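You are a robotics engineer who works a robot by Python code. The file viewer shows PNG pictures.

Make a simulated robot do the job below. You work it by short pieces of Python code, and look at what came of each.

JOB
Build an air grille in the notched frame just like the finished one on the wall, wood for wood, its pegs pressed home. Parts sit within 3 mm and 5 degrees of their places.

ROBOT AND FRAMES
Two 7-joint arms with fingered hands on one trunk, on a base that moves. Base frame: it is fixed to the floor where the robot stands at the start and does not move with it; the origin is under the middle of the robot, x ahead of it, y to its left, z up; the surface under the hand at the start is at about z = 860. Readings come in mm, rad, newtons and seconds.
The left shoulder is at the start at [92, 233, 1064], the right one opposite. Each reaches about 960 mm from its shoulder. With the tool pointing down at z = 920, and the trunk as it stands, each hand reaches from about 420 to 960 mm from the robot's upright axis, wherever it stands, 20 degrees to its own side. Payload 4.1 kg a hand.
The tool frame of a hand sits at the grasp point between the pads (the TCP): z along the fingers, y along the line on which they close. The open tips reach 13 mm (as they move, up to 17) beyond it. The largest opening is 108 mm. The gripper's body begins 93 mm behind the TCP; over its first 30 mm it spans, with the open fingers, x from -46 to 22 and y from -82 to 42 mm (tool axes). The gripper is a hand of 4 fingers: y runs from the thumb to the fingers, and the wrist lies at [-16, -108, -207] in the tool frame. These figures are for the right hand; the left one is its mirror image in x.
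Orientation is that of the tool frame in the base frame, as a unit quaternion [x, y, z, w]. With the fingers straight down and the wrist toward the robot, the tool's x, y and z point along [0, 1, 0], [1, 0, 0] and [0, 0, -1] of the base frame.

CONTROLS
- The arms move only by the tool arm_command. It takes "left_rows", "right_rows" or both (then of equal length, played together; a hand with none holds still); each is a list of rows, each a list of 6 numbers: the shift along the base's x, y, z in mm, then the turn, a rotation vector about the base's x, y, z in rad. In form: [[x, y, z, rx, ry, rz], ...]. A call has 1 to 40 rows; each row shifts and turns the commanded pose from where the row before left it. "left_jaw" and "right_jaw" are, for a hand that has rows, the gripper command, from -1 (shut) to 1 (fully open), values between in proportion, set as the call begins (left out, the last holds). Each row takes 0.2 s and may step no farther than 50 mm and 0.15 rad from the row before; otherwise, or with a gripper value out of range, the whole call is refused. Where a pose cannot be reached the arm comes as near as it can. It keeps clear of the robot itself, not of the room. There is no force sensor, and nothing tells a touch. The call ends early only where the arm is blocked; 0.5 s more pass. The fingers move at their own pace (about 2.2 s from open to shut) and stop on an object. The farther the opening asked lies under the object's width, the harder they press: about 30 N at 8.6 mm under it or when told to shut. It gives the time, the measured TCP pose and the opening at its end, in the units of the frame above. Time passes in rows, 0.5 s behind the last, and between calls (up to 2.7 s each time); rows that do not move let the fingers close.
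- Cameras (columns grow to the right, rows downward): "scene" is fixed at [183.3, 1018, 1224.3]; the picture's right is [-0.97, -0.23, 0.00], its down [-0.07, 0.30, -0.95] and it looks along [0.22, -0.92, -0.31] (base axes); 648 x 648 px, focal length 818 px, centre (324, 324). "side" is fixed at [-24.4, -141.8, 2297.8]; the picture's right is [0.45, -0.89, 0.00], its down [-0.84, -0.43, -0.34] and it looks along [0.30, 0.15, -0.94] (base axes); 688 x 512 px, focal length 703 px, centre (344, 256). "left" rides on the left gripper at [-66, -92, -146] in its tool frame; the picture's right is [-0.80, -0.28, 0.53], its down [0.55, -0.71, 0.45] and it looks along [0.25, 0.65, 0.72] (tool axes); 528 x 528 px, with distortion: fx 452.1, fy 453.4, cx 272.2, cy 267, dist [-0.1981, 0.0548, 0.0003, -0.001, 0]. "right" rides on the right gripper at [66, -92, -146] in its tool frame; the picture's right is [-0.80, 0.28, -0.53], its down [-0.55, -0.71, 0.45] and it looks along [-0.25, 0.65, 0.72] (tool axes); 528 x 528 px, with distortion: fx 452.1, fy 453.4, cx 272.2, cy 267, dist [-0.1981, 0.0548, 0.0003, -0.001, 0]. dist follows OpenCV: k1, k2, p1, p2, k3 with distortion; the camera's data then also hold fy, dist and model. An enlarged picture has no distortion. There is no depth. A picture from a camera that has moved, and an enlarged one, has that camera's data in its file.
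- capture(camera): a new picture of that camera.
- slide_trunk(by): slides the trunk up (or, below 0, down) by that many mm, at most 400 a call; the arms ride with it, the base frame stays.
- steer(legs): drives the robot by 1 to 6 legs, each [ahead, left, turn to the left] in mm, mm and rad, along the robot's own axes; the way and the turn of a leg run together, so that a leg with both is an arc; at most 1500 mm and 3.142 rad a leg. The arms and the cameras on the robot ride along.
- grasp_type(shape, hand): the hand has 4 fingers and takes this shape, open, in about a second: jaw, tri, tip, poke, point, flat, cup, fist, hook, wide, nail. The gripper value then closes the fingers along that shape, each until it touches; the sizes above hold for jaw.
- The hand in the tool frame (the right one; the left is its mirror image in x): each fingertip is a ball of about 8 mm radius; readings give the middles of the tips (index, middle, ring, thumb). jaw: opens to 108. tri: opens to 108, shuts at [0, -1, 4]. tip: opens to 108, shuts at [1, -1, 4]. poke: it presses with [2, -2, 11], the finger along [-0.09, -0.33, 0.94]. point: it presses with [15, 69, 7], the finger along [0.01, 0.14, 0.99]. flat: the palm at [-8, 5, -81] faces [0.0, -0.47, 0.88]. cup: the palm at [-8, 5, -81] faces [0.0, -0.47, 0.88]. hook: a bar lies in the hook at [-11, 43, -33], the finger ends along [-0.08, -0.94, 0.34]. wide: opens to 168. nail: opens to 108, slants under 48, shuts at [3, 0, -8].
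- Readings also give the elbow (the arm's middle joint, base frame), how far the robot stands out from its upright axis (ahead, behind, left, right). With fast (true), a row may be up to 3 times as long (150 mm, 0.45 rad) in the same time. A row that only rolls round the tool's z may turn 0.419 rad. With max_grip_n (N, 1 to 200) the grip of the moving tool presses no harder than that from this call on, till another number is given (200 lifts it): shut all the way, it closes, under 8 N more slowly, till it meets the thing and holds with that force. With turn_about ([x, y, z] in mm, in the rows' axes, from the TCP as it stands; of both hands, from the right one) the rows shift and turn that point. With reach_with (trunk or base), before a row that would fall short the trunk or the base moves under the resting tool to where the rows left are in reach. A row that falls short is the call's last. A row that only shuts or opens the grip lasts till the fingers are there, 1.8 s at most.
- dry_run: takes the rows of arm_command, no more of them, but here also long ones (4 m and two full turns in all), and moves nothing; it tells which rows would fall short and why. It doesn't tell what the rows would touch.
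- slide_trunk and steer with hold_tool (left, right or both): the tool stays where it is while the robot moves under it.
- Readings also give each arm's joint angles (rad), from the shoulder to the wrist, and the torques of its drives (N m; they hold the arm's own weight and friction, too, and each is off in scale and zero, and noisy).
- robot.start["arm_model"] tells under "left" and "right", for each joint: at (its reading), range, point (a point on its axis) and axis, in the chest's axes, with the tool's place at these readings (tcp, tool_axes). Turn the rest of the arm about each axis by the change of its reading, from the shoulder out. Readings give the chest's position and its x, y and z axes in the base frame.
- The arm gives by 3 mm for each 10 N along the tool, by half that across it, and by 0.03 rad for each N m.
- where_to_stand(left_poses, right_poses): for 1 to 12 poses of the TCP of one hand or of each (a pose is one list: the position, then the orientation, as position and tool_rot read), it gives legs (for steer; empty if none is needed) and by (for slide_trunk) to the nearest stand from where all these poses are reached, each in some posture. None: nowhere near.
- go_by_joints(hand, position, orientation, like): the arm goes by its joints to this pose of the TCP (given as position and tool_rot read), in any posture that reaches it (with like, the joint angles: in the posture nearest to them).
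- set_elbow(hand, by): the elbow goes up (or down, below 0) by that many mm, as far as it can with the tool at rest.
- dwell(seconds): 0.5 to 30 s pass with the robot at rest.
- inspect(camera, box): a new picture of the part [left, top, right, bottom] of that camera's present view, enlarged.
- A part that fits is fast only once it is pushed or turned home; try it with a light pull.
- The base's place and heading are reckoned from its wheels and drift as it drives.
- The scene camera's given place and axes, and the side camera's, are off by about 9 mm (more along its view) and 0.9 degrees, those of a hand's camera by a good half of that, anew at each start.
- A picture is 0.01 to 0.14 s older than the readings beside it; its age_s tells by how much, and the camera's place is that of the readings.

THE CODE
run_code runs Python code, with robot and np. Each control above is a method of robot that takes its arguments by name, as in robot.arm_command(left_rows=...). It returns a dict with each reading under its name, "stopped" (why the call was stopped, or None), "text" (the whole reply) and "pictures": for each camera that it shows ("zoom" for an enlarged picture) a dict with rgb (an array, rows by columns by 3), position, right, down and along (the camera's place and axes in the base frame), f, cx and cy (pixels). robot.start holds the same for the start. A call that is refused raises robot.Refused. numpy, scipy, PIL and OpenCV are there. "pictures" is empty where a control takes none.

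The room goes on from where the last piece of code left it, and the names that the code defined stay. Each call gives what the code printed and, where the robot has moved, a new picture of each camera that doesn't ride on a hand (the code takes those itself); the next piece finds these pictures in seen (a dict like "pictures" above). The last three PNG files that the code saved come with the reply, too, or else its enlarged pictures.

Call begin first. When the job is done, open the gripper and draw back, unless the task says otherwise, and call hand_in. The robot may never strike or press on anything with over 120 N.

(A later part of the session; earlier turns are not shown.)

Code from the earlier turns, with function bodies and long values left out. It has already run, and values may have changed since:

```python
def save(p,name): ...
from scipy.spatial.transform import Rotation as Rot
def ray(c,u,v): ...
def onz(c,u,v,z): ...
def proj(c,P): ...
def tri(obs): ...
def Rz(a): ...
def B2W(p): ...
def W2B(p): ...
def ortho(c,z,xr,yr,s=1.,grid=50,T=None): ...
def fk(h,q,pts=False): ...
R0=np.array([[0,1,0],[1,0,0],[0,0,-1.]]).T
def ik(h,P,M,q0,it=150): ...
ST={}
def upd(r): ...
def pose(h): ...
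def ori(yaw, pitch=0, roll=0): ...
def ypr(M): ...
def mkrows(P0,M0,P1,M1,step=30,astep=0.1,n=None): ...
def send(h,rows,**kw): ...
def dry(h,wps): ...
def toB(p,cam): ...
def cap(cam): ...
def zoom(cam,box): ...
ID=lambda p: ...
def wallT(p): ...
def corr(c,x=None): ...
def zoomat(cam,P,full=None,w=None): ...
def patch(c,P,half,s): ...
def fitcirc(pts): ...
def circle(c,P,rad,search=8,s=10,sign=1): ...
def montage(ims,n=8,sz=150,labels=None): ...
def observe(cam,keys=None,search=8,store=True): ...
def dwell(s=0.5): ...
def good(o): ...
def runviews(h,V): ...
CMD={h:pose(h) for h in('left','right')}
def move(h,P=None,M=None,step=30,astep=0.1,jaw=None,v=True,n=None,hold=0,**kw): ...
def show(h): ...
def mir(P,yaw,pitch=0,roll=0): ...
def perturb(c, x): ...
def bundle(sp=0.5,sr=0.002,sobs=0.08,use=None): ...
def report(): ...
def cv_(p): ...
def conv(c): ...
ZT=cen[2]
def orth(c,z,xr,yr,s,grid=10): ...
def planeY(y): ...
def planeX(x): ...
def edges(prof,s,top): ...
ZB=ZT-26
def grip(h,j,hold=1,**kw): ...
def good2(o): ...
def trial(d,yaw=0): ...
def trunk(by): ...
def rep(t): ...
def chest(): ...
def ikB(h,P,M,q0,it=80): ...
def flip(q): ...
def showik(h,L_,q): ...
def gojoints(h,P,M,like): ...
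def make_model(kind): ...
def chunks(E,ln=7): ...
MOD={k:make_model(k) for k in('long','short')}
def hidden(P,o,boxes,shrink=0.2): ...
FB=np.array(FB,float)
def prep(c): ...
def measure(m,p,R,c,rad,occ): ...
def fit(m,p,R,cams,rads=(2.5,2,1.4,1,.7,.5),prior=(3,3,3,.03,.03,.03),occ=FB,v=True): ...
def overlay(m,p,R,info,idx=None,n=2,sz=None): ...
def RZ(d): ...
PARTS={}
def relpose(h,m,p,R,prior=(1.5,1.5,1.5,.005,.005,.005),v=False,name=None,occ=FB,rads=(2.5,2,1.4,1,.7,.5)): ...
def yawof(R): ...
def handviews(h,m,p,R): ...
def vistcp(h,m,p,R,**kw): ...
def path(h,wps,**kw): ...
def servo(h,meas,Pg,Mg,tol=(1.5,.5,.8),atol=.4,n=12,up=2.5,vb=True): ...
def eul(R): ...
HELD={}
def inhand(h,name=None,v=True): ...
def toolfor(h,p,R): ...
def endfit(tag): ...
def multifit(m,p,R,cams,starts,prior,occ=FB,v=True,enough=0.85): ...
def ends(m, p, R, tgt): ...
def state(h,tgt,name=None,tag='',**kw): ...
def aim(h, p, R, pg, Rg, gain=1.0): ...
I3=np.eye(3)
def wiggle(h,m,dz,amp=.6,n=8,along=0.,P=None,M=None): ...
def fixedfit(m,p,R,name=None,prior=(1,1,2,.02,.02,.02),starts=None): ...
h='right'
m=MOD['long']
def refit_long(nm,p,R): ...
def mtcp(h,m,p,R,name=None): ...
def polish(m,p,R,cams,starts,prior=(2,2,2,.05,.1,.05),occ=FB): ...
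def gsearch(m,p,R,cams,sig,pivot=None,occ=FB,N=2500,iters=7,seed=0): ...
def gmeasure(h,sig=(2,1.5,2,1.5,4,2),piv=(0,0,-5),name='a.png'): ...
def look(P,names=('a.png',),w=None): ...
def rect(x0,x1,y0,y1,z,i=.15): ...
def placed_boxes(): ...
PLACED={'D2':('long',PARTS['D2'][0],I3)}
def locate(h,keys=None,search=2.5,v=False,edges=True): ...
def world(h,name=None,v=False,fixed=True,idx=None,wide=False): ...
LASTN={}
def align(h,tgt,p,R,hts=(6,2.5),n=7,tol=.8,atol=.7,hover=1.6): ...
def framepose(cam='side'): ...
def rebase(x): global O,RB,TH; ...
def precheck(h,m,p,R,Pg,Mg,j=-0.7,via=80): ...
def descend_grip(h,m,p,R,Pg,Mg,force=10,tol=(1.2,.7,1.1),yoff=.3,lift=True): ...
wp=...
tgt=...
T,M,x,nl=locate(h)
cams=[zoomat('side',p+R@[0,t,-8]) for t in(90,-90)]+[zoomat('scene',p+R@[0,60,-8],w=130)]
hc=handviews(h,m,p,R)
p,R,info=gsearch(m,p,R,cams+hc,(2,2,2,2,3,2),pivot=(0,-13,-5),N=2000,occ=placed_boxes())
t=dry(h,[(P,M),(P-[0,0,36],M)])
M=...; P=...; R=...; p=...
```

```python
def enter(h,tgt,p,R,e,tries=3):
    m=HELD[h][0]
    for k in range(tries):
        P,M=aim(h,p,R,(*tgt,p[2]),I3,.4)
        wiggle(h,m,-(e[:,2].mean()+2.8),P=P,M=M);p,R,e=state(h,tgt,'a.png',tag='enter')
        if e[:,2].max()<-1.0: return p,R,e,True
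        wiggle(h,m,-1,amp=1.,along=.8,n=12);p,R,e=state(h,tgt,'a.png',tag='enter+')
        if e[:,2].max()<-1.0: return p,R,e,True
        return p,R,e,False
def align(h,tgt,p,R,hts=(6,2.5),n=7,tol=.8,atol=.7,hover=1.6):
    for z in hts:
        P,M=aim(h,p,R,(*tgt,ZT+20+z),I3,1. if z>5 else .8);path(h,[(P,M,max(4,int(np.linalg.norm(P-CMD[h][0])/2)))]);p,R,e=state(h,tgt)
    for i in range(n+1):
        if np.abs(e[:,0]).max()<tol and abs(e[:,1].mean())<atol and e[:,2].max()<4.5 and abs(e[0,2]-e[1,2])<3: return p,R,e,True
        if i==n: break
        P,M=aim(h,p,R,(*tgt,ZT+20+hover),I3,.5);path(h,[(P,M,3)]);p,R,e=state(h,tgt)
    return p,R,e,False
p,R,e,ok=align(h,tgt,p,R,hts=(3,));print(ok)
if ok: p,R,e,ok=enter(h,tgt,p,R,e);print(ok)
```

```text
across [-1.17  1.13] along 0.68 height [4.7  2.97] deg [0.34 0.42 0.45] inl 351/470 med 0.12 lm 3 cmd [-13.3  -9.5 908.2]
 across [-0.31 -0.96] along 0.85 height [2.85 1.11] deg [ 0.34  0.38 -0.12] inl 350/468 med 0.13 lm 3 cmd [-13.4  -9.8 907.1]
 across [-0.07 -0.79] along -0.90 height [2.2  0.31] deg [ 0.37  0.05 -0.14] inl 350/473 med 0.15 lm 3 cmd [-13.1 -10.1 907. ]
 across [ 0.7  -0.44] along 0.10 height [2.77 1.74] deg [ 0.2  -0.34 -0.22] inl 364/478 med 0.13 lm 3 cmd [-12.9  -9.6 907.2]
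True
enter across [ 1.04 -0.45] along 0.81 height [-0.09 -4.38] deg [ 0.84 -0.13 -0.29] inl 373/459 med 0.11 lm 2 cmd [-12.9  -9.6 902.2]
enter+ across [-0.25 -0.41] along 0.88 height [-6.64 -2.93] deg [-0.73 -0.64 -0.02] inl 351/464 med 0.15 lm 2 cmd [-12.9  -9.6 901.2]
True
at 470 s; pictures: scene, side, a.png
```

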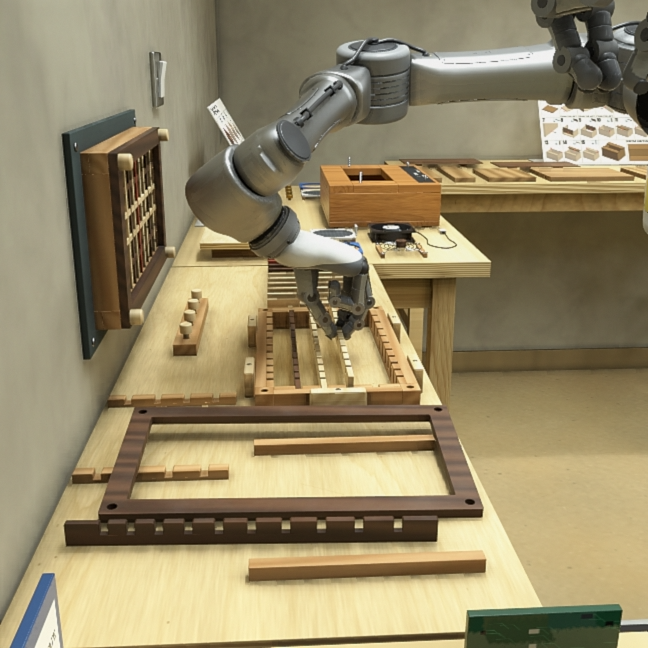

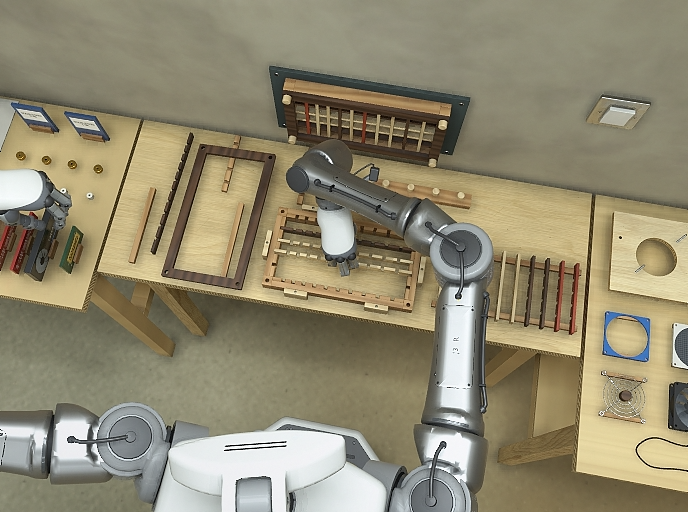

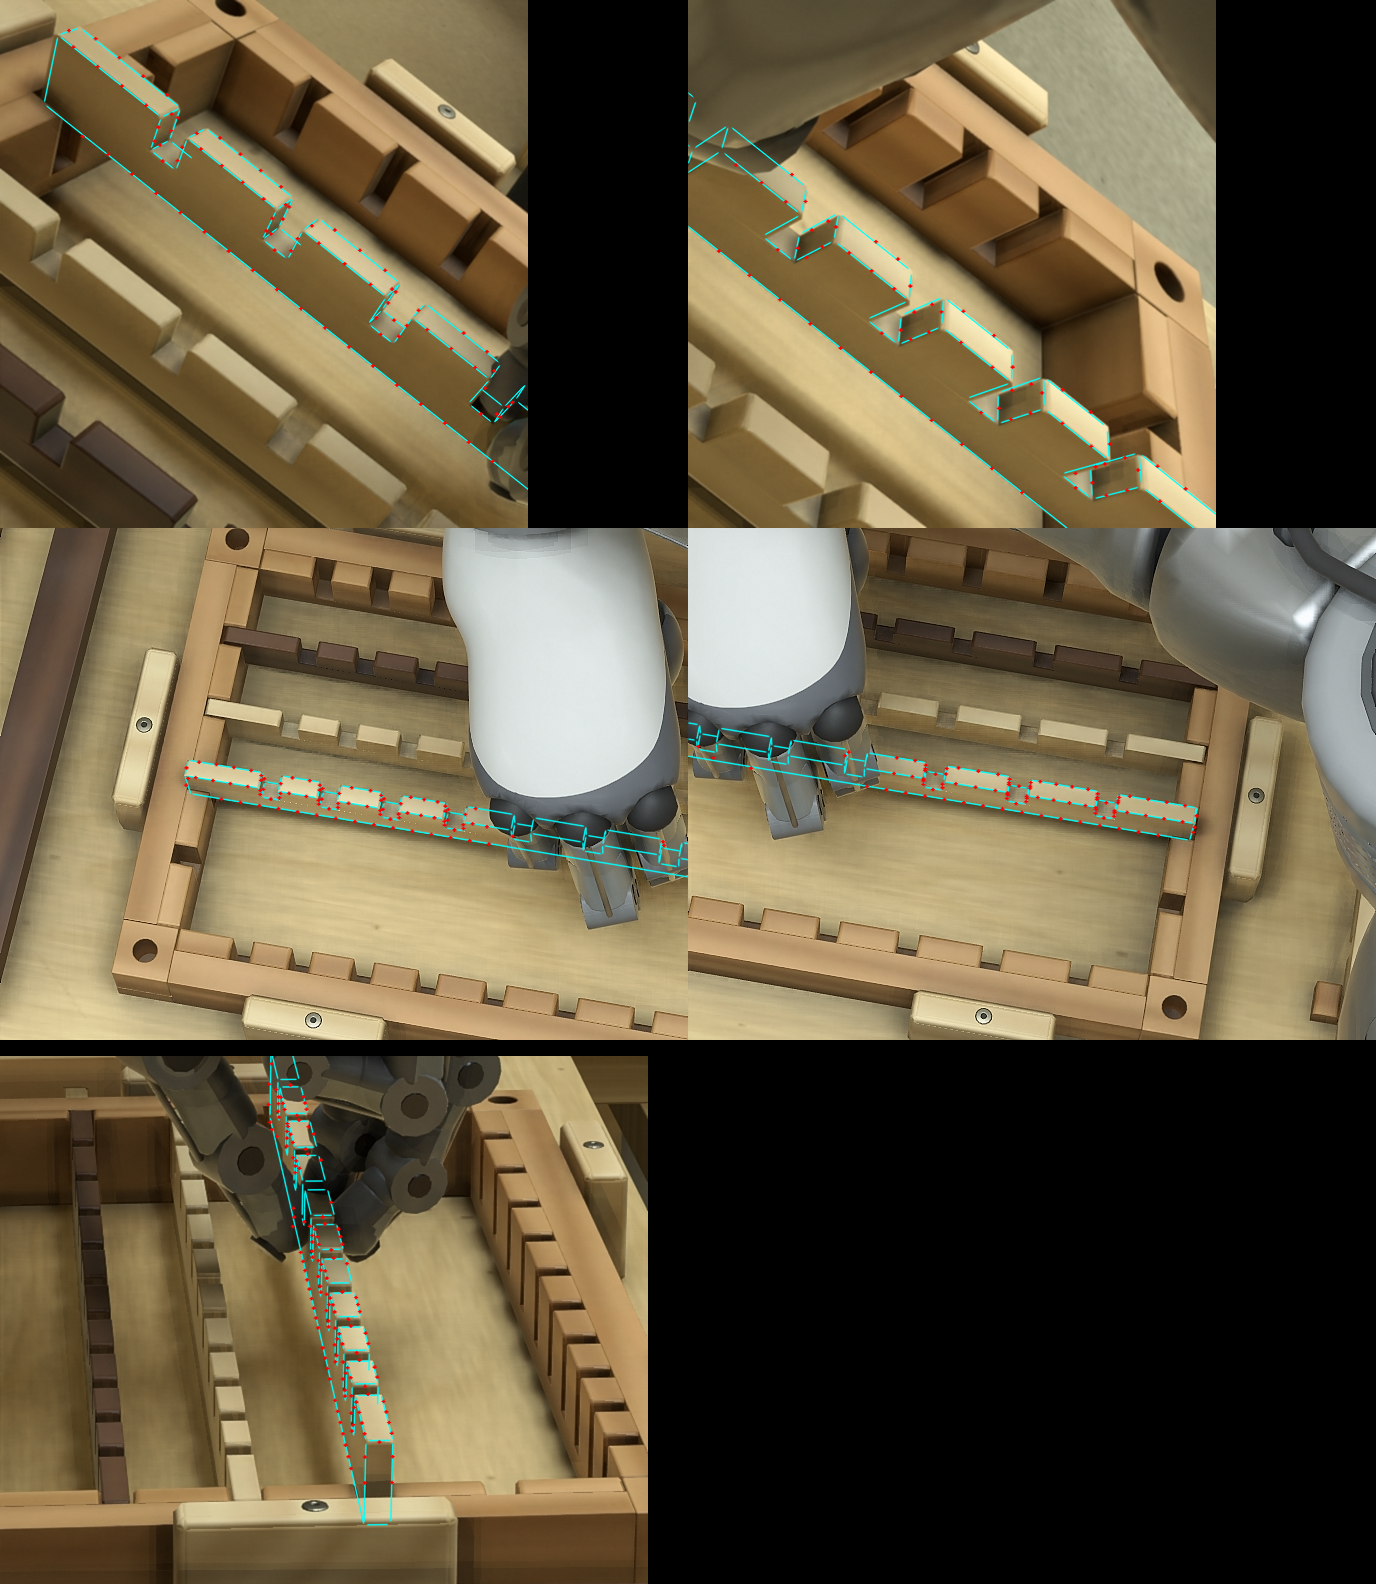

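```python
for dz in(-5,-5):
    path(h,[(CMD[h][0]+[0,-.3,dz],None,5)]);p,R,e=state(h,tgt)
print(grip(h,-0.74,hold=5,max_grip_n=20),ST[h+'_fingertips'])
m_,rp,rR=HELD[h];HELD[h]=(m_,rp+[0,0,3],rR)
p,R,e=state(h,tgt,wide=True);T,M,_,_=locate(h)
for tp in ST[h+'_fingertips']: print('tip in slat axes',R.T@(T+M@np.array(tp)-p))
look(pose(h)[0])
```

```text
across [-0.08 -0.22] along 0.17 height [-10.43  -8.3 ] deg [-0.42 -0.05 -0.03] inl 342/479 med 0.14 lm 2 cmd [-12.9  -9.9 896.2]
 across [0.28 0.17] along -0.91 height [-15.05 -11.7 ] deg [-0.66 -0.2  -0.02] inl 337/481 med 0.13 lm 2 cmd [-12.9 -10.2 891.2]
17.0 [[9.2, 15.1, 4.1], [-9.0, 15.4, 4.0], [-26.5, -7.2, -59.9], [-0.2, -16.0, 2.7]]
 across [-0.02  0.41] along -0.59 height [-20.08 -20.26] deg [ 0.04 -0.61  0.08] inl 380/476 med 0.11 lm 2 cmd [-12.9 -10.2 891.2]
tip in slat axes [-12.18 -28.04   6.38]
tip in slat axes [-16.55 -10.45   4.77]
tip in slat axes [10.68 19.62 61.83]
tip in slat axes [ 15.87 -12.33   1.49]
at 475 s; pictures: scene, side, a.png
```

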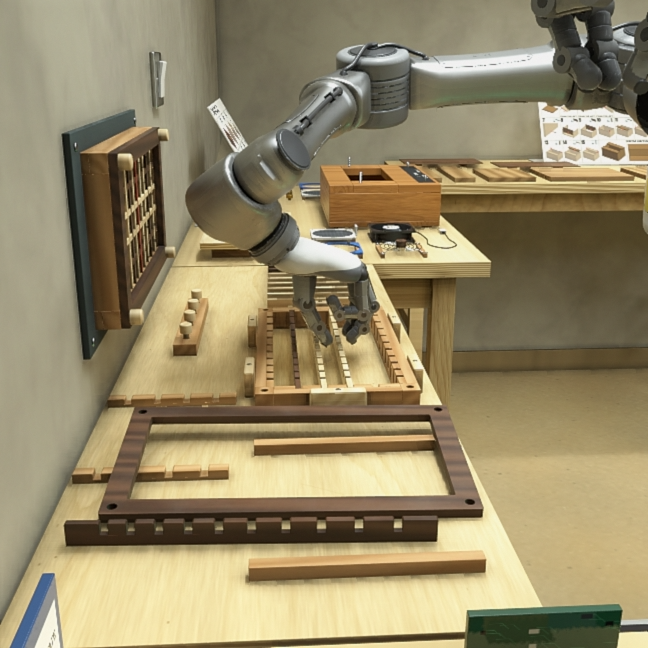

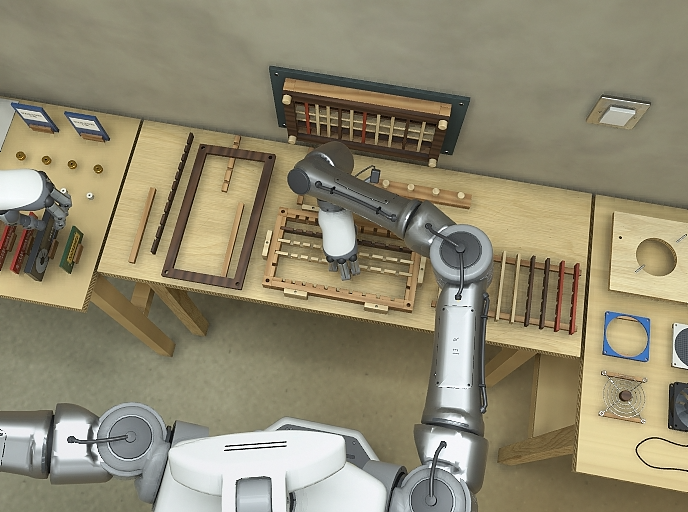

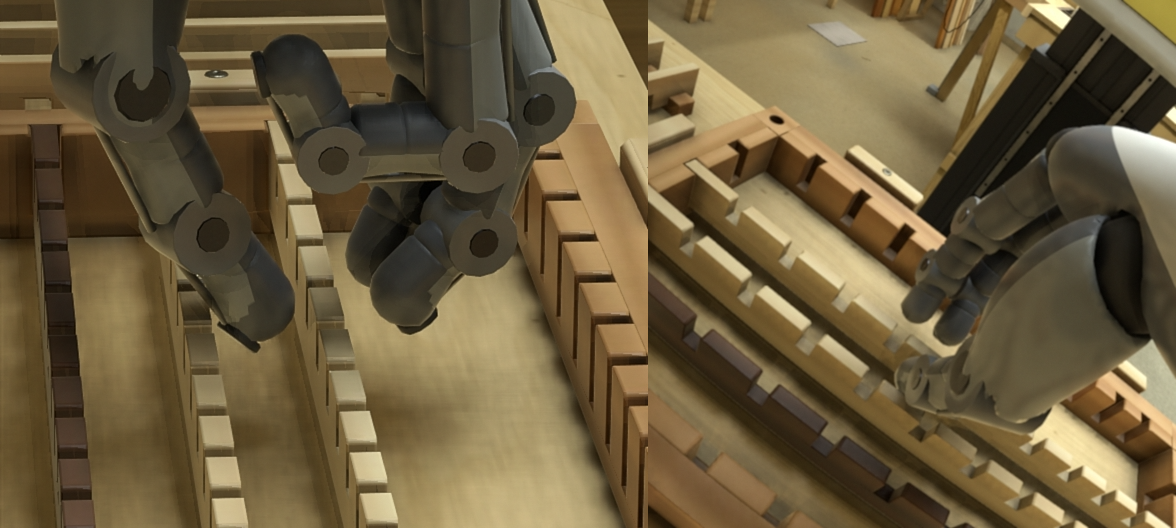

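```python
HELD.pop(h);LASTN.pop(h,None)
P,M=CMD[h];path(h,[(P+[-1,0,16],M,6),(P+[-15,0,60],M,4)])
move(h,(-40,-40,980),ori(130),v=False);move(h,(-20,-300,1020),ori(90),v=False);move(h,(-40,-420,1050),ori(90))
rebase(framepose())
for nm,x in(('D2',42),('P2',14),('P1',-14)):
    PARTS[nm]=fixedfit(m,np.array([x,0,ZT]),I3);PLACED[nm]=('long',PARTS[nm][0],I3)
h='left';p,R=refit_long('D1',PARTS['D1'][0]*[1,1,0]+[0,0,879.4],RZ(yawof(PARTS['D1'][1])))
Pg=p+R@[0,-13,-4.8];Mg=ori(yawof(R))
move(h,(20,400,1060),ori(-85),v=False)
precheck(h,m,p,R,Pg,Mg,j=-0.75)
T,M,info=vistcp(h,m,p,R,name='a.png');print(T-CMD[h][0],info['n'],info['inl'],ST[h+'_finger_gap'])
```

```text
right P [ -41.3 -422.7 1050.8] err [-1.3 -2.7  0.8] ypr [89.97 -0.13 -0.1 ] gap 16.9 q [ 1.58  1.67 -1.57  1.77  2.48 -1.26 -1.32] elb [-363. -572. 1322.]
frame shift [-0.14 -0.2 ] deg -0.074 4 res 0.06
fit p [ 42.64  -0.32 885.34] deg [ 0.1  -0.01 -0.  ] n [140, 142, 164] inl 342 med 0.08 sd [0.03 0.04 0.06] [0.05 0.12 0.02]
fit p [ 13.98   0.36 885.55] deg [-0.02  3.52 -0.01] n [140, 141, 152] inl 329 med 0.14 sd [0.03 0.04 0.06] [0.04 0.14 0.02]
fit p [-13.88  -0.49 885.23] deg [0.12 3.24 0.17] n [140, 139, 137] inl 299 med 0.12 sd [0.02 0.03 0.07] [0.04 0.16 0.02]
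fit p [ 87.59 399.94 879.4 ] deg [  0.06  -0.01 -92.41] n [135, 125] inl 239 med 0.05 sd [0.04 0.02 0.02] [0.03 0.07 0.03]
left P [ 76.8 402.9 895.2] err [ 2.2  2.4 -1.4] ypr [-92.72  -0.21   0.14] gap 12.4 q [ 1.12  1.26 -1.23  1.42  2.25 -1.21 -1.4 ] elb [-231.  559. 1206.]
[ 1.24  3.02 -1.29] [83, 52] 121 12.4
at 491 s; pictures: scene, side, a.png
```

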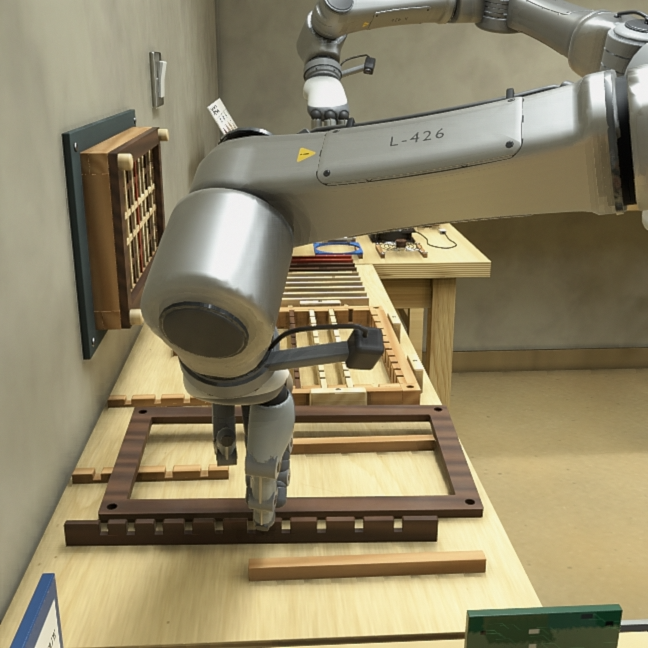

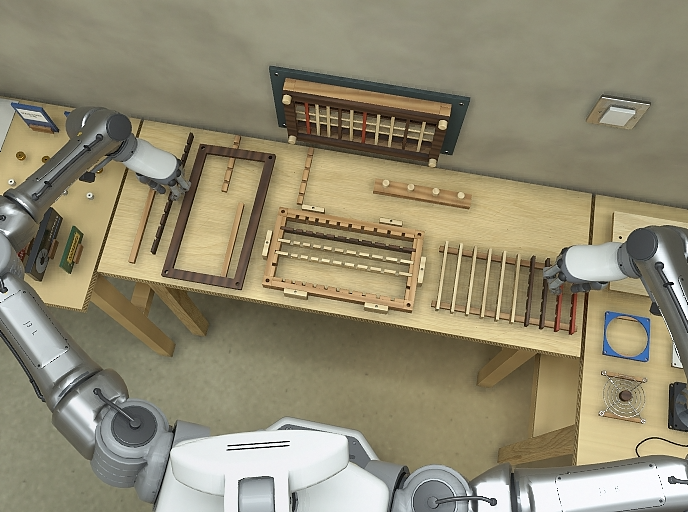

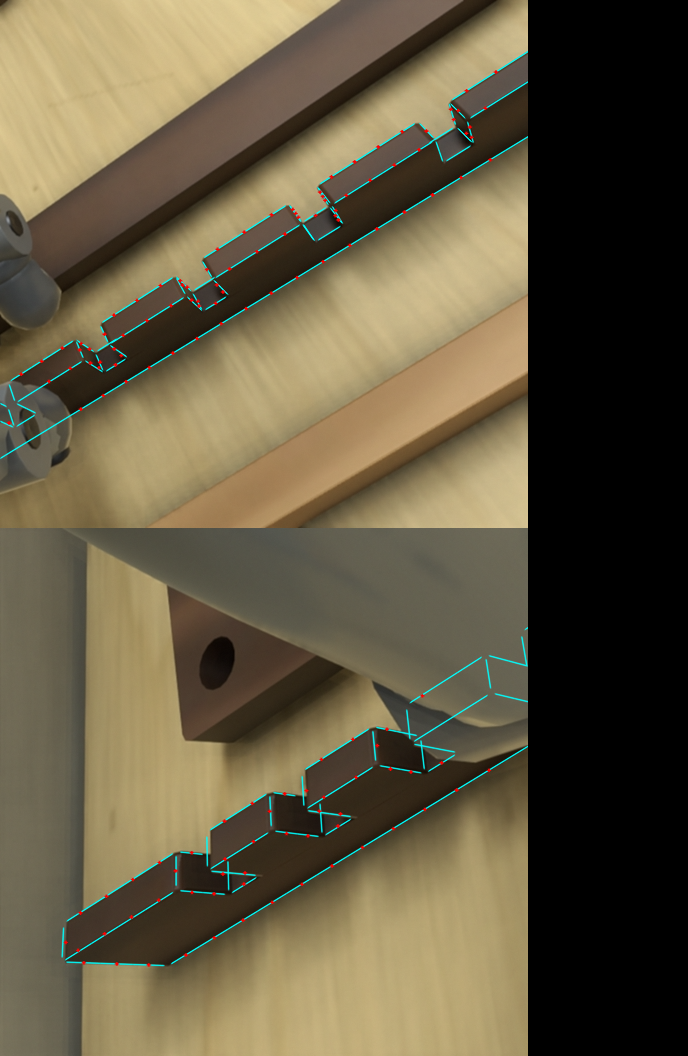

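```python
print(grip(h,-0.62,hold=3),grip(h,-0.72,hold=4))
descend_grip(h,m,p,R,Pg,Mg,force=11,tol=(.9,.8,1.))
```

```text
19.7 12.6
  servo err [ 0.05 -1.33 -0.6 ] deg [-0.17  0.14 -0.35]
  servo err [ 1.08  2.67 -0.73] deg [-0.22  0.18  0.16]
  servo err [-2.75  0.57 -1.81] deg [-0.16  0.23  0.15]
  servo err [ 1.65 -0.76  0.42] deg [-0.18  0.05  0.21]
  servo err [-0.52  0.23  0.68] deg [-0.27  0.08  0.12]
  in hand [14.04 -1.01 -6.09] [0.25 2.04 1.51] [77, 68] 128 med 0.05 gap 1.8
  tips [[-9.6, 6.2, 4.4], [9.9, 7.1, 4.3], [26.8, -6.8, -70.1], [-2.2, -10.6, 2.9]]
  in hand [14.46 -0.05 -6.14] [-0.49  2.95  1.68] [80, 66] 131 med 0.07 gap 2.5
  tips [[-9.6, 6.2, 4.4], [9.9, 7.1, 4.3], [26.8, -4.0, -71.6], [-2.2, -10.6, 2.9]]
at 508 s; pictures: scene, side, a.png
```

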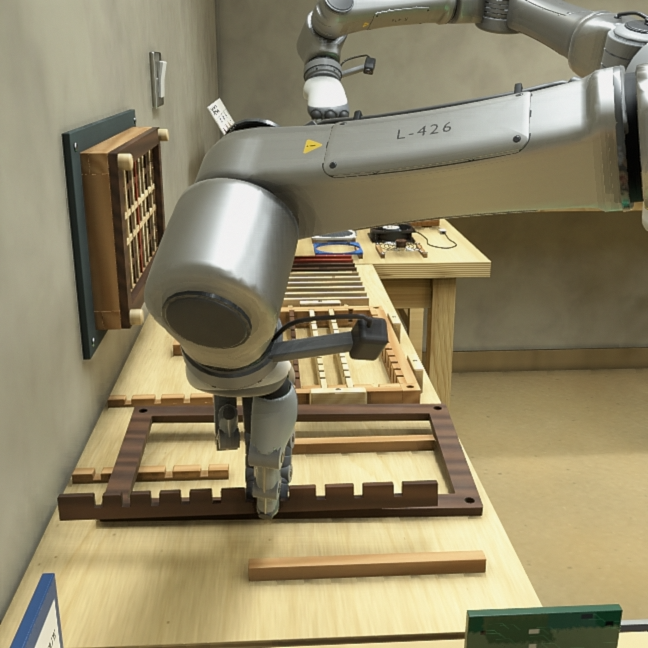

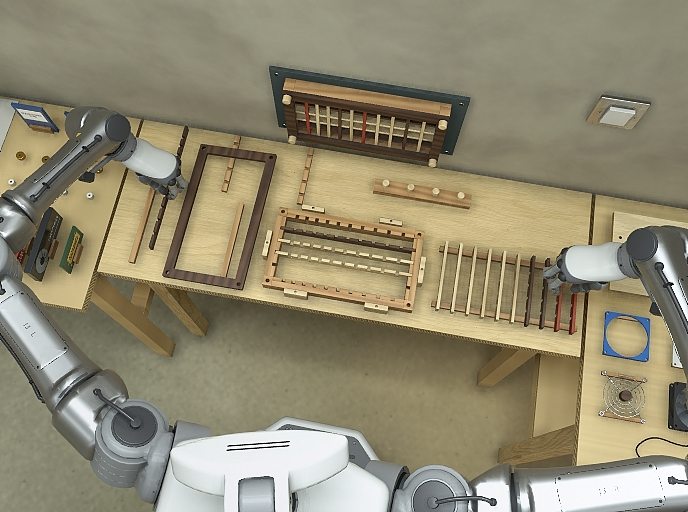

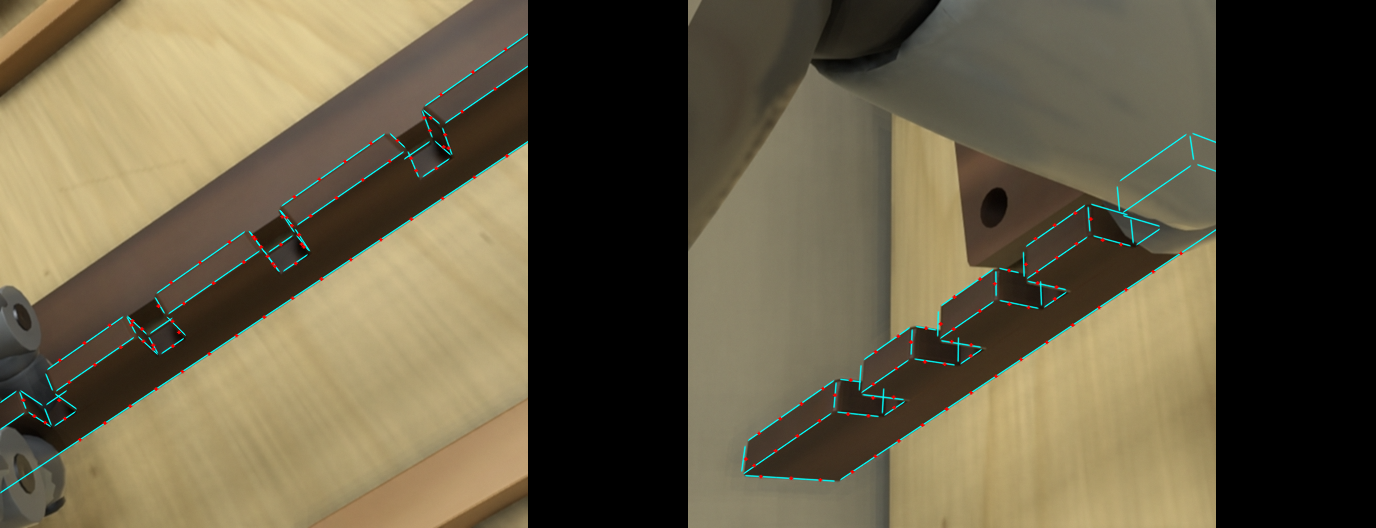

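```python
wp=[toolfor(h,(40,400,945),RZ(-90)),toolfor(h,(0,300,950),RZ(-90)),toolfor(h,(-20,100,950),RZ(-45)),toolfor(h,(-42,0,945),I3),toolfor(h,(-42,0,925),I3)]
t=dry(h,wp+[toolfor(h,(-42,0,885),I3)]);print(t)
if t.startswith('every'):
    for P,M in wp: move(h,P,M,step=18,astep=.07,v=False)
    show(h);tgt=(-42,0);p,R,e=state(h,tgt,'a.png',v=True);print(HELD[h][1],eul(R0@HELD[h][2]),ST[h+'_fingertips'])
```

```text
every row is in reach
left fingertips at the last pose, as now bent (base frame): [[383.0, 42.0, 875.0], [378.0, 60.0, 875.0], [359.0, 72.0, 949.0], [364.0, 45.0, 875.0]]
left P [-39.4 -10.9 917.4] err [ 2.7  3.5 -1.3] ypr [-1.96  0.64 -2.54] gap 2.0 q [ 1.16  0.54 -1.4   2.29  0.52 -1.83  1.83] elb [-107.  344. 1080.]
  loc ['hFR', 'sFR', 'sL'] [ 0.42 -0.59  0.1 ] [ 0.02 -0.06  0.  ] edges (222, np.float64(0.27))
fit p [-41.41   1.12 924.26] deg [-0.48  0.31 -0.99] n [80, 72, 75, 67, 133] inl 361 med 0.10 sd [0.03 0.03 0.05] [0.03 0.12 0.01]
 across [ 2.99 -2.04] along 0.95 height [17.61 20.08] deg [-0.48  0.31 -0.99] inl 361/427 med 0.10 lm 3 cmd [-42.1 -14.4 918.7]
[12.56 -2.59 -6.74] [-1.1   2.92  0.96] [[-10.3, 6.9, 4.1], [9.9, 7.1, 4.3], [26.8, -4.0, -71.6], [-2.2, -10.6, 2.9]]
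at 520 s; pictures: scene, side, a.png
```

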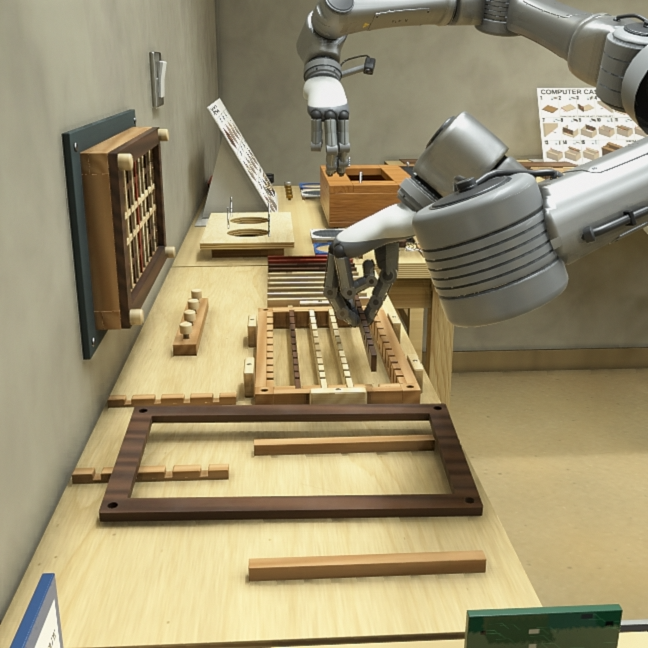

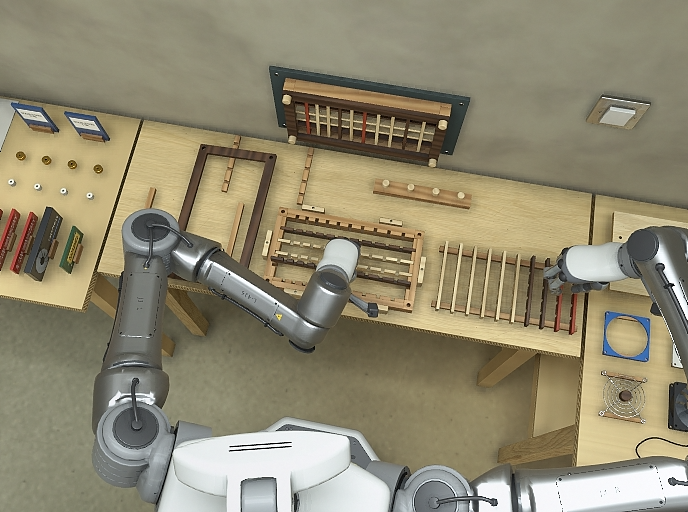

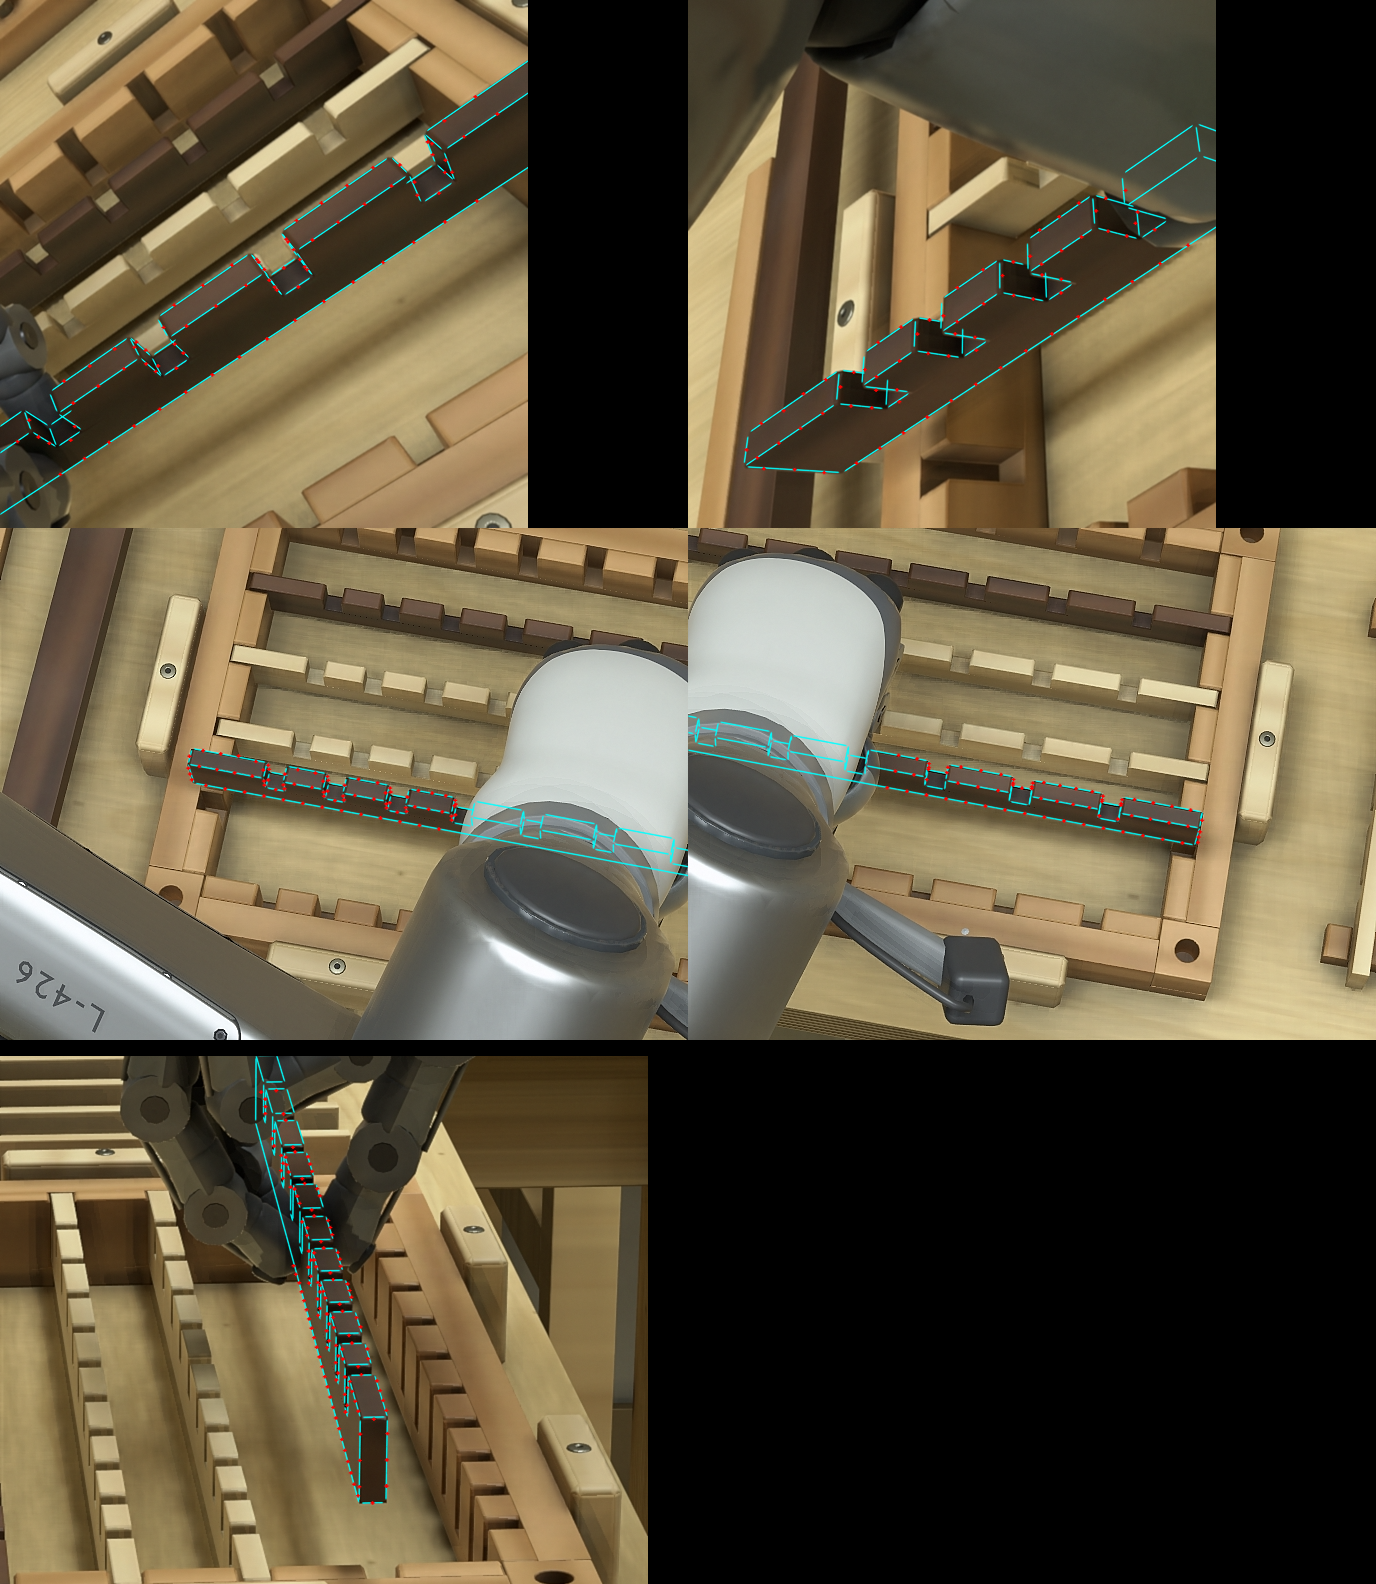

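```python
p,R,e,ok=align(h,tgt,p,R,hts=(7,3));print(ok)
if ok: p,R,e,ok=enter(h,tgt,p,R,e);print(ok)
if ok:
    for z in(-8,-13):
        path(h,[(CMD[h][0]+[0,-.4*e[:,1].mean(),z-e[:,2].mean()],None,5)]);p,R,e=state(h,tgt)
    look(pose(h)[0])
```

```text
across [-0.26 -0.18] along -1.72 height [7.23 6.46] deg [ 0.15 -0.17  0.02] inl 329/405 med 0.11 lm 3 cmd [-42.3 -15.5 906.7]
 across [-0.09 -0.1 ] along -1.22 height [4.21 3.78] deg [ 0.08 -0.2  -0.  ] inl 348/408 med 0.09 lm 3 cmd [-42.1 -14.1 903.7]
 across [0.01 0.38] along -0.08 height [3.49 0.16] deg [0.65 0.14 0.07] inl 343/422 med 0.13 lm 3 cmd [-42.1 -13.5 902.5]
 across [-0.87 -0.63] along -0.04 height [2.46 1.71] deg [0.15 0.16 0.05] inl 350/425 med 0.09 lm 3 cmd [-42.2 -13.3 902.5]
 across [0.2  0.42] along -0.03 height [2.57 1.77] deg [0.16 0.18 0.04] inl 353/430 med 0.09 lm 3 cmd [-41.8 -13.3 902.2]
True
enter across [-0.98 -0.21] along 0.89 height [ 0.01 -4.82] deg [ 0.95 -0.03  0.15] inl 336/411 med 0.09 lm 3 cmd [-42.  -13.3 897.3]
enter+ across [ 0.2  -0.52] along 0.88 height [-5.   -3.45] deg [-0.31 -0.4  -0.14] inl 340/404 med 0.08 lm 3 cmd [-42.  -13.3 896.3]
True
 across [-0.22 -0.54] along 0.03 height [-10.04  -6.15] deg [-0.76 -0.18 -0.06] inl 337/407 med 0.09 lm 3 cmd [-42.  -13.6 892.5]
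 across [-0.23 -0.44] along -0.36 height [-15.39  -9.92] deg [-1.07 -0.15 -0.04] inl 336/407 med 0.12 lm 4 cmd [-42.  -13.6 887.6]
at 534 s; pictures: scene, side, a.png
```

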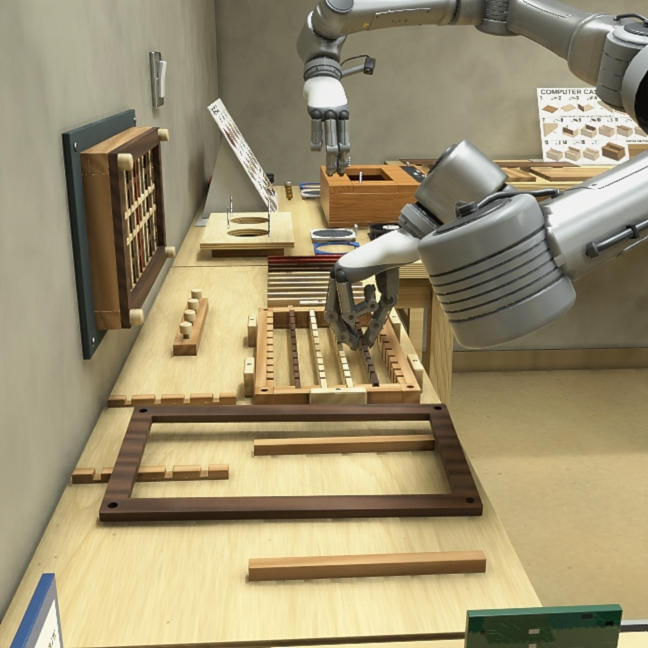

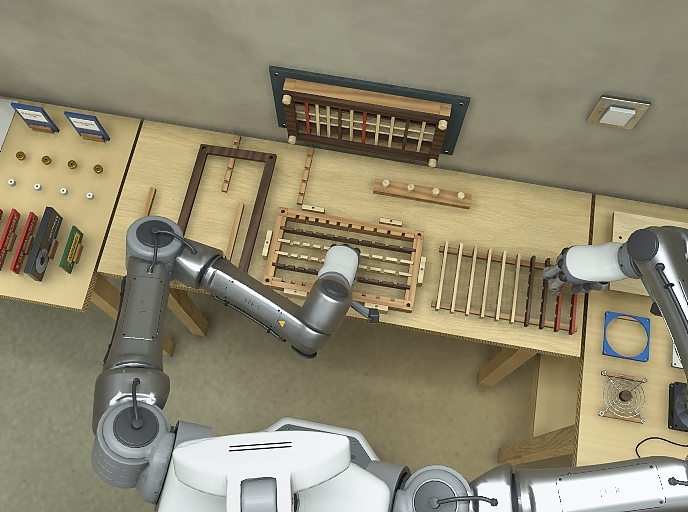

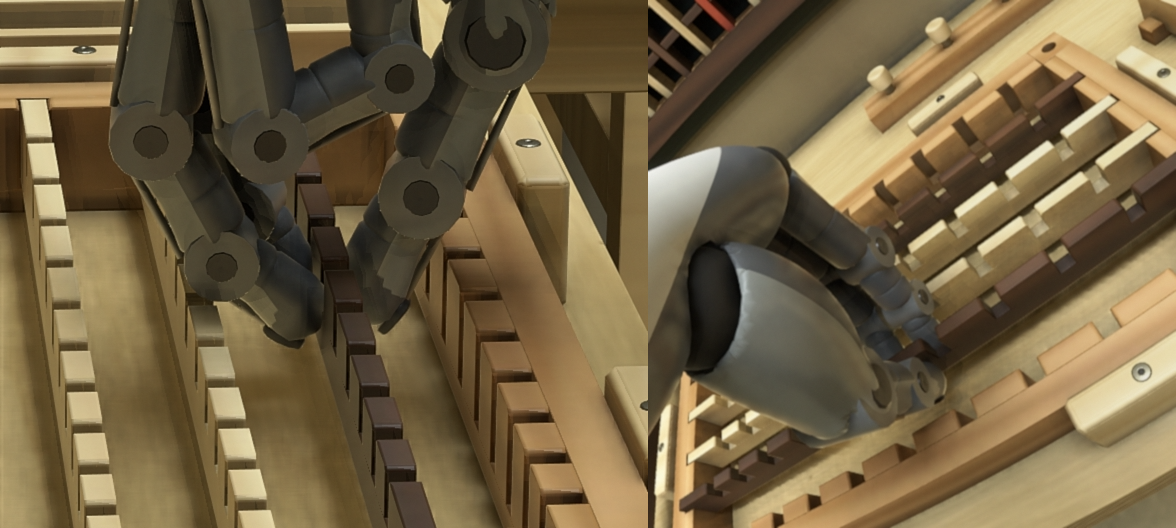

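```python
print(grip(h,-0.78,hold=4));HELD.pop(h);LASTN.pop(h,None)
P,M=CMD[h];path(h,[(P+[0,0,16],M,6),(P+[0,0,80],M,4)])
move(h,(-60,330,1050),ori(-50),v=False);move(h,(-140,470,1220),ori(-60))
rebase(framepose())
def survey_long(name=None):
    cams=[zoomat('side',(0,t,880)) for t in(90,-90)]+[zoomat('scene',(0,40,880),w=150)]
    for nm,x in(('D2',42),('P2',14),('P1',-14),('D1',-42)):
        occ=np.concatenate([FB]+[MOD[k].get('boxes')+p for n,(k,p,R) in PLACED.items() if n!=nm])
        p,R,info=multifit(MOD['long'],np.array([x,0,ZT]),I3,cams,[(0,)*6],(1,1,.5,.003,.02,.005),occ=occ)
        PARTS[nm]=(p,R);PLACED[nm]=('long',p,I3)
    if name: save(np.hstack([cams[0]['rgb'],cams[1]['rgb']]),name)
survey_long('a.png')
```

```text
10.3
left P [-137.9  471.3 1219.4] err [ 2.1  1.3 -0.6] ypr [-60.31   0.11  -0.05] gap 12.1 q [ 2.45  2.11 -1.9   2.02  2.32 -1.49 -0.55] elb [-492.  619. 1292.]
frame shift [1.4  0.51] deg -0.107 4 res 0.06
fit p [ 42.43  -0.38 885.32] deg [ 0.07  0.06 -0.02] n [127, 145, 166] inl 344 med 0.09 sd [0.03 0.04 0.07] [0.05 0.12 0.02]
fit p [ 13.74   0.25 885.49] deg [-0.01  3.45 -0.02] n [135, 143, 165] inl 323 med 0.13 sd [0.03 0.04 0.06] [0.04 0.14 0.02]
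fit p [-13.42  -0.61 885.39] deg [0.07 3.41 0.02] n [140, 139, 139] inl 300 med 0.15 sd [0.03 0.03 0.07] [0.04 0.16 0.02]
fit p [-42.19  -0.47 885.14] deg [0.06 0.01 0.02] n [121, 83, 175] inl 314 med 0.08 sd [0.02 0.05 0.05] [0.04 0.12 0.01]
at 545 s; pictures: scene, side, a.png
```

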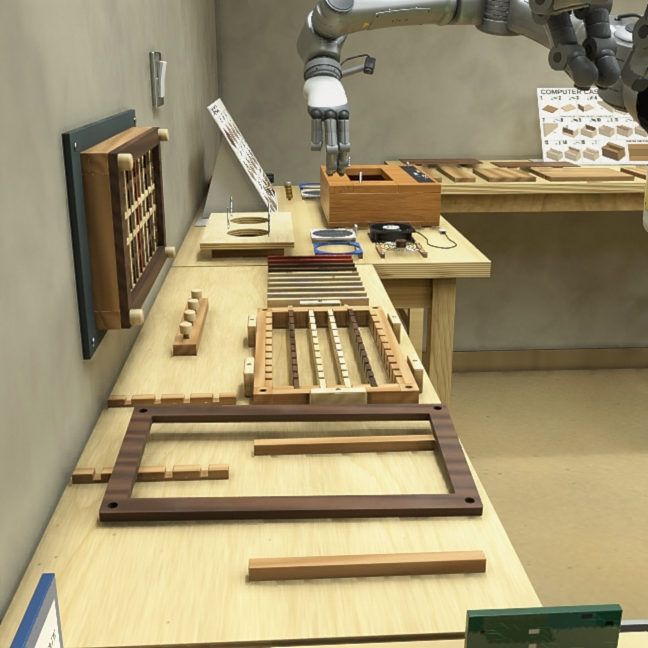

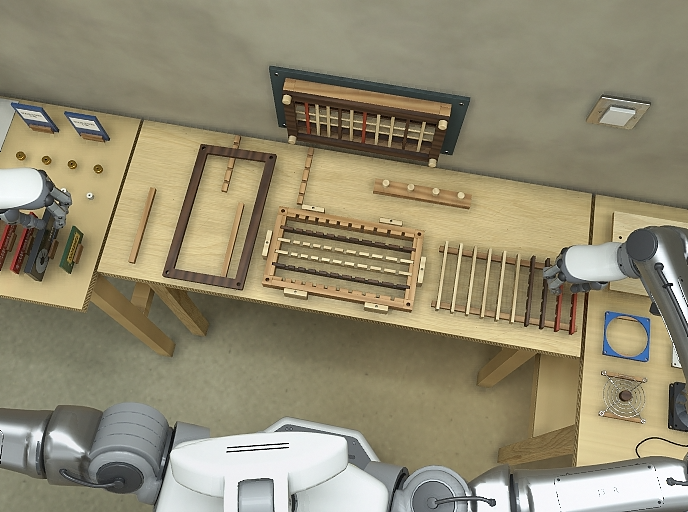

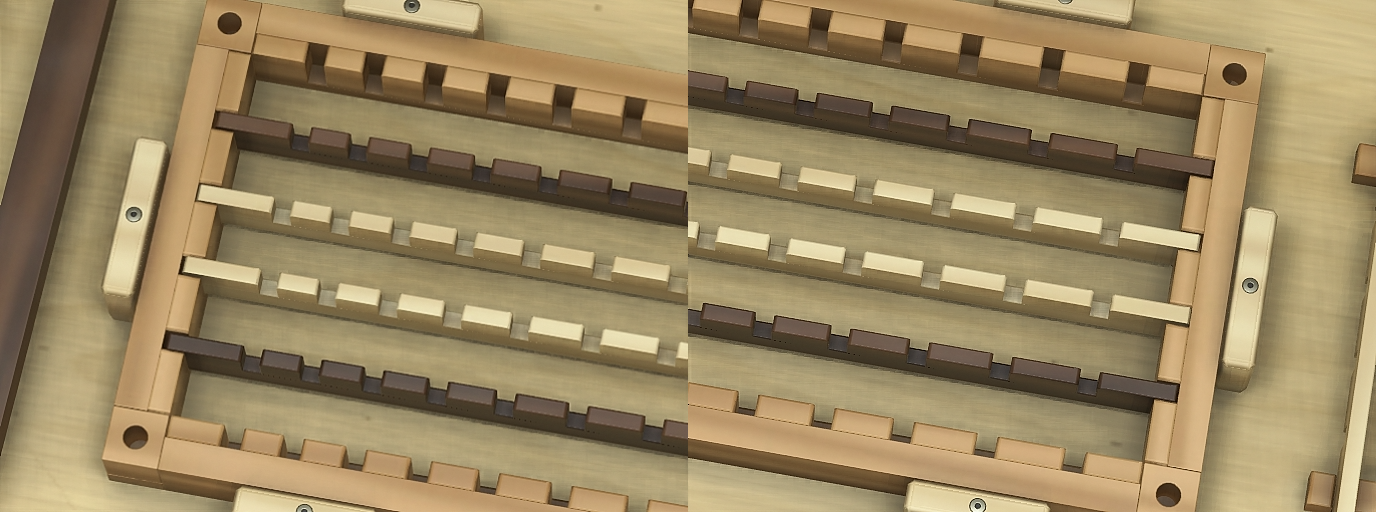

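```python
h='right';m=MOD['short']
def rack_occ(i): return np.concatenate([FB]+[MOD['short']['boxes']+PARTS['S%d'%j][0] for j in range(10) if j!=i and 'S%d'%j not in PLACED]+[np.array([[[50,-500,ZB],[62,-195,867.4]],[[-74,-500,ZB],[-62,-195,867.4]]],float)])
OCC=[FB]
def relpose(h,m,p,R,prior=(1.5,1.5,1.5,.005,.005,.005),v=False,name=None,occ=None,rads=(2.5,2,1.4,1,.7,.5)):
    occ=OCC[0] if occ is None else occ
    cams=handviews(h,m,p,R);best=None
    for d in[(0,0,0),(0,2,0),(0,-2,0),(2,0,0),(-2,0,0),(0,0,2),(0,0,-2)]:
        o=fit(m,p+np.array(d),R,cams,prior=prior,v=v,occ=occ,rads=rads)
        if best is None or o[2]['inl']>best[2]['inl']: best=o
        if o[2]['inl']>.8*np.sum(o[2]['n']) and o[2]['inl']>40: break
    p1,R1,info=best;T,M=pose(h)
    if name: save(overlay(m,p1,R1,info,n=2),name)
    return M.T@(p1-T),M.T@R1,info
def refit_short(i):
    p,R=PARTS['S%d'%i];p=np.array([p[0],p[1],883.5]);cams=[zoomat('side',p,w=115)]
    p1,R1,info=multifit(m,p,RZ(yawof(R)),cams,[(0,)*6],(1.5,1.5,.02,.01,.001,.01),occ=rack_occ(i))
    assert info['inl']>50 and np.abs(p1-p).max()<3
    PARTS['S%d'%i]=(p1,RZ(yawof(R1)));return PARTS['S%d'%i]
move(h,(-60,-520,1080),ori(90),v=False)
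for i in range(10): refit_short(i)
i=0;p,R=PARTS['S0'];OCC[0]=rack_occ(0);Pg=p+[0,0,-1.0];Mg=ori(90+yawof(R))
precheck(h,m,p,R,Pg,Mg,j=-0.75)
T,M,info=vistcp(h,m,p,R,name='a.png');print(T-CMD[h][0],info['n'],info['inl'],ST[h+'_finger_gap'])
```

```text
fit p [  -1.06 -210.3   883.5 ] deg [-4.98 -0.01  0.02] n [90] inl 89 med 0.06 sd [0.21 0.04 0.02] [0.21 0.06 0.04]
fit p [  -0.98 -241.3   883.5 ] deg [-2.45 -0.01 -0.03] n [77] inl 67 med 0.10 sd [0.2  0.04 0.02] [0.23 0.06 0.05]
fit p [  -0.7  -272.31  883.5 ] deg [ 0.36 -0.01  0.03] n [85] inl 78 med 0.10 sd [0.16 0.05 0.02] [0.23 0.06 0.05]
fit p [  -0.68 -303.29  883.5 ] deg [ 0.2  -0.01  0.03] n [88] inl 81 med 0.08 sd [0.15 0.04 0.02] [0.23 0.06 0.05]
fit p [  -0.68 -334.3   883.5 ] deg [ 0.18 -0.01  0.04] n [88] inl 82 med 0.09 sd [0.14 0.05 0.02] [0.23 0.06 0.05]
fit p [  -0.8  -365.33  883.5 ] deg [ 0.33 -0.02  0.04] n [88] inl 80 med 0.08 sd [0.12 0.04 0.02] [0.23 0.06 0.05]
fit p [  -0.53 -396.58  883.5 ] deg [ 0.79 -0.03 -0.  ] n [88] inl 80 med 0.05 sd [0.12 0.04 0.02] [0.23 0.06 0.05]
fit p [  -0.47 -427.58  883.5 ] deg [ 0.64 -0.02  0.04] n [89] inl 80 med 0.05 sd [0.11 0.04 0.02] [0.23 0.06 0.05]
fit p [  -0.44 -458.54  883.5 ] deg [ 0.45 -0.02  0.02] n [89] inl 76 med 0.07 sd [0.11 0.04 0.02] [0.24 0.06 0.05]
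fit p [  -0.49 -489.53  883.5 ] deg [ 0.4  -0.03  0.01] n [88] inl 79 med 0.07 sd [0.11 0.04 0.02] [0.24 0.06 0.05]
right P [  -3.2 -215.2  906.3] err [-2.2 -4.9  1.8] ypr [89.69 -0.02 -0.11] gap 12.2 q [ 1.49  1.26 -1.7   1.98  2.18 -0.68 -0.95] elb [-226. -514. 1277.]
[-1.38 -4.27  0.23] [45] 41 12.2
at 552 s; pictures: scene, side, a.png
```

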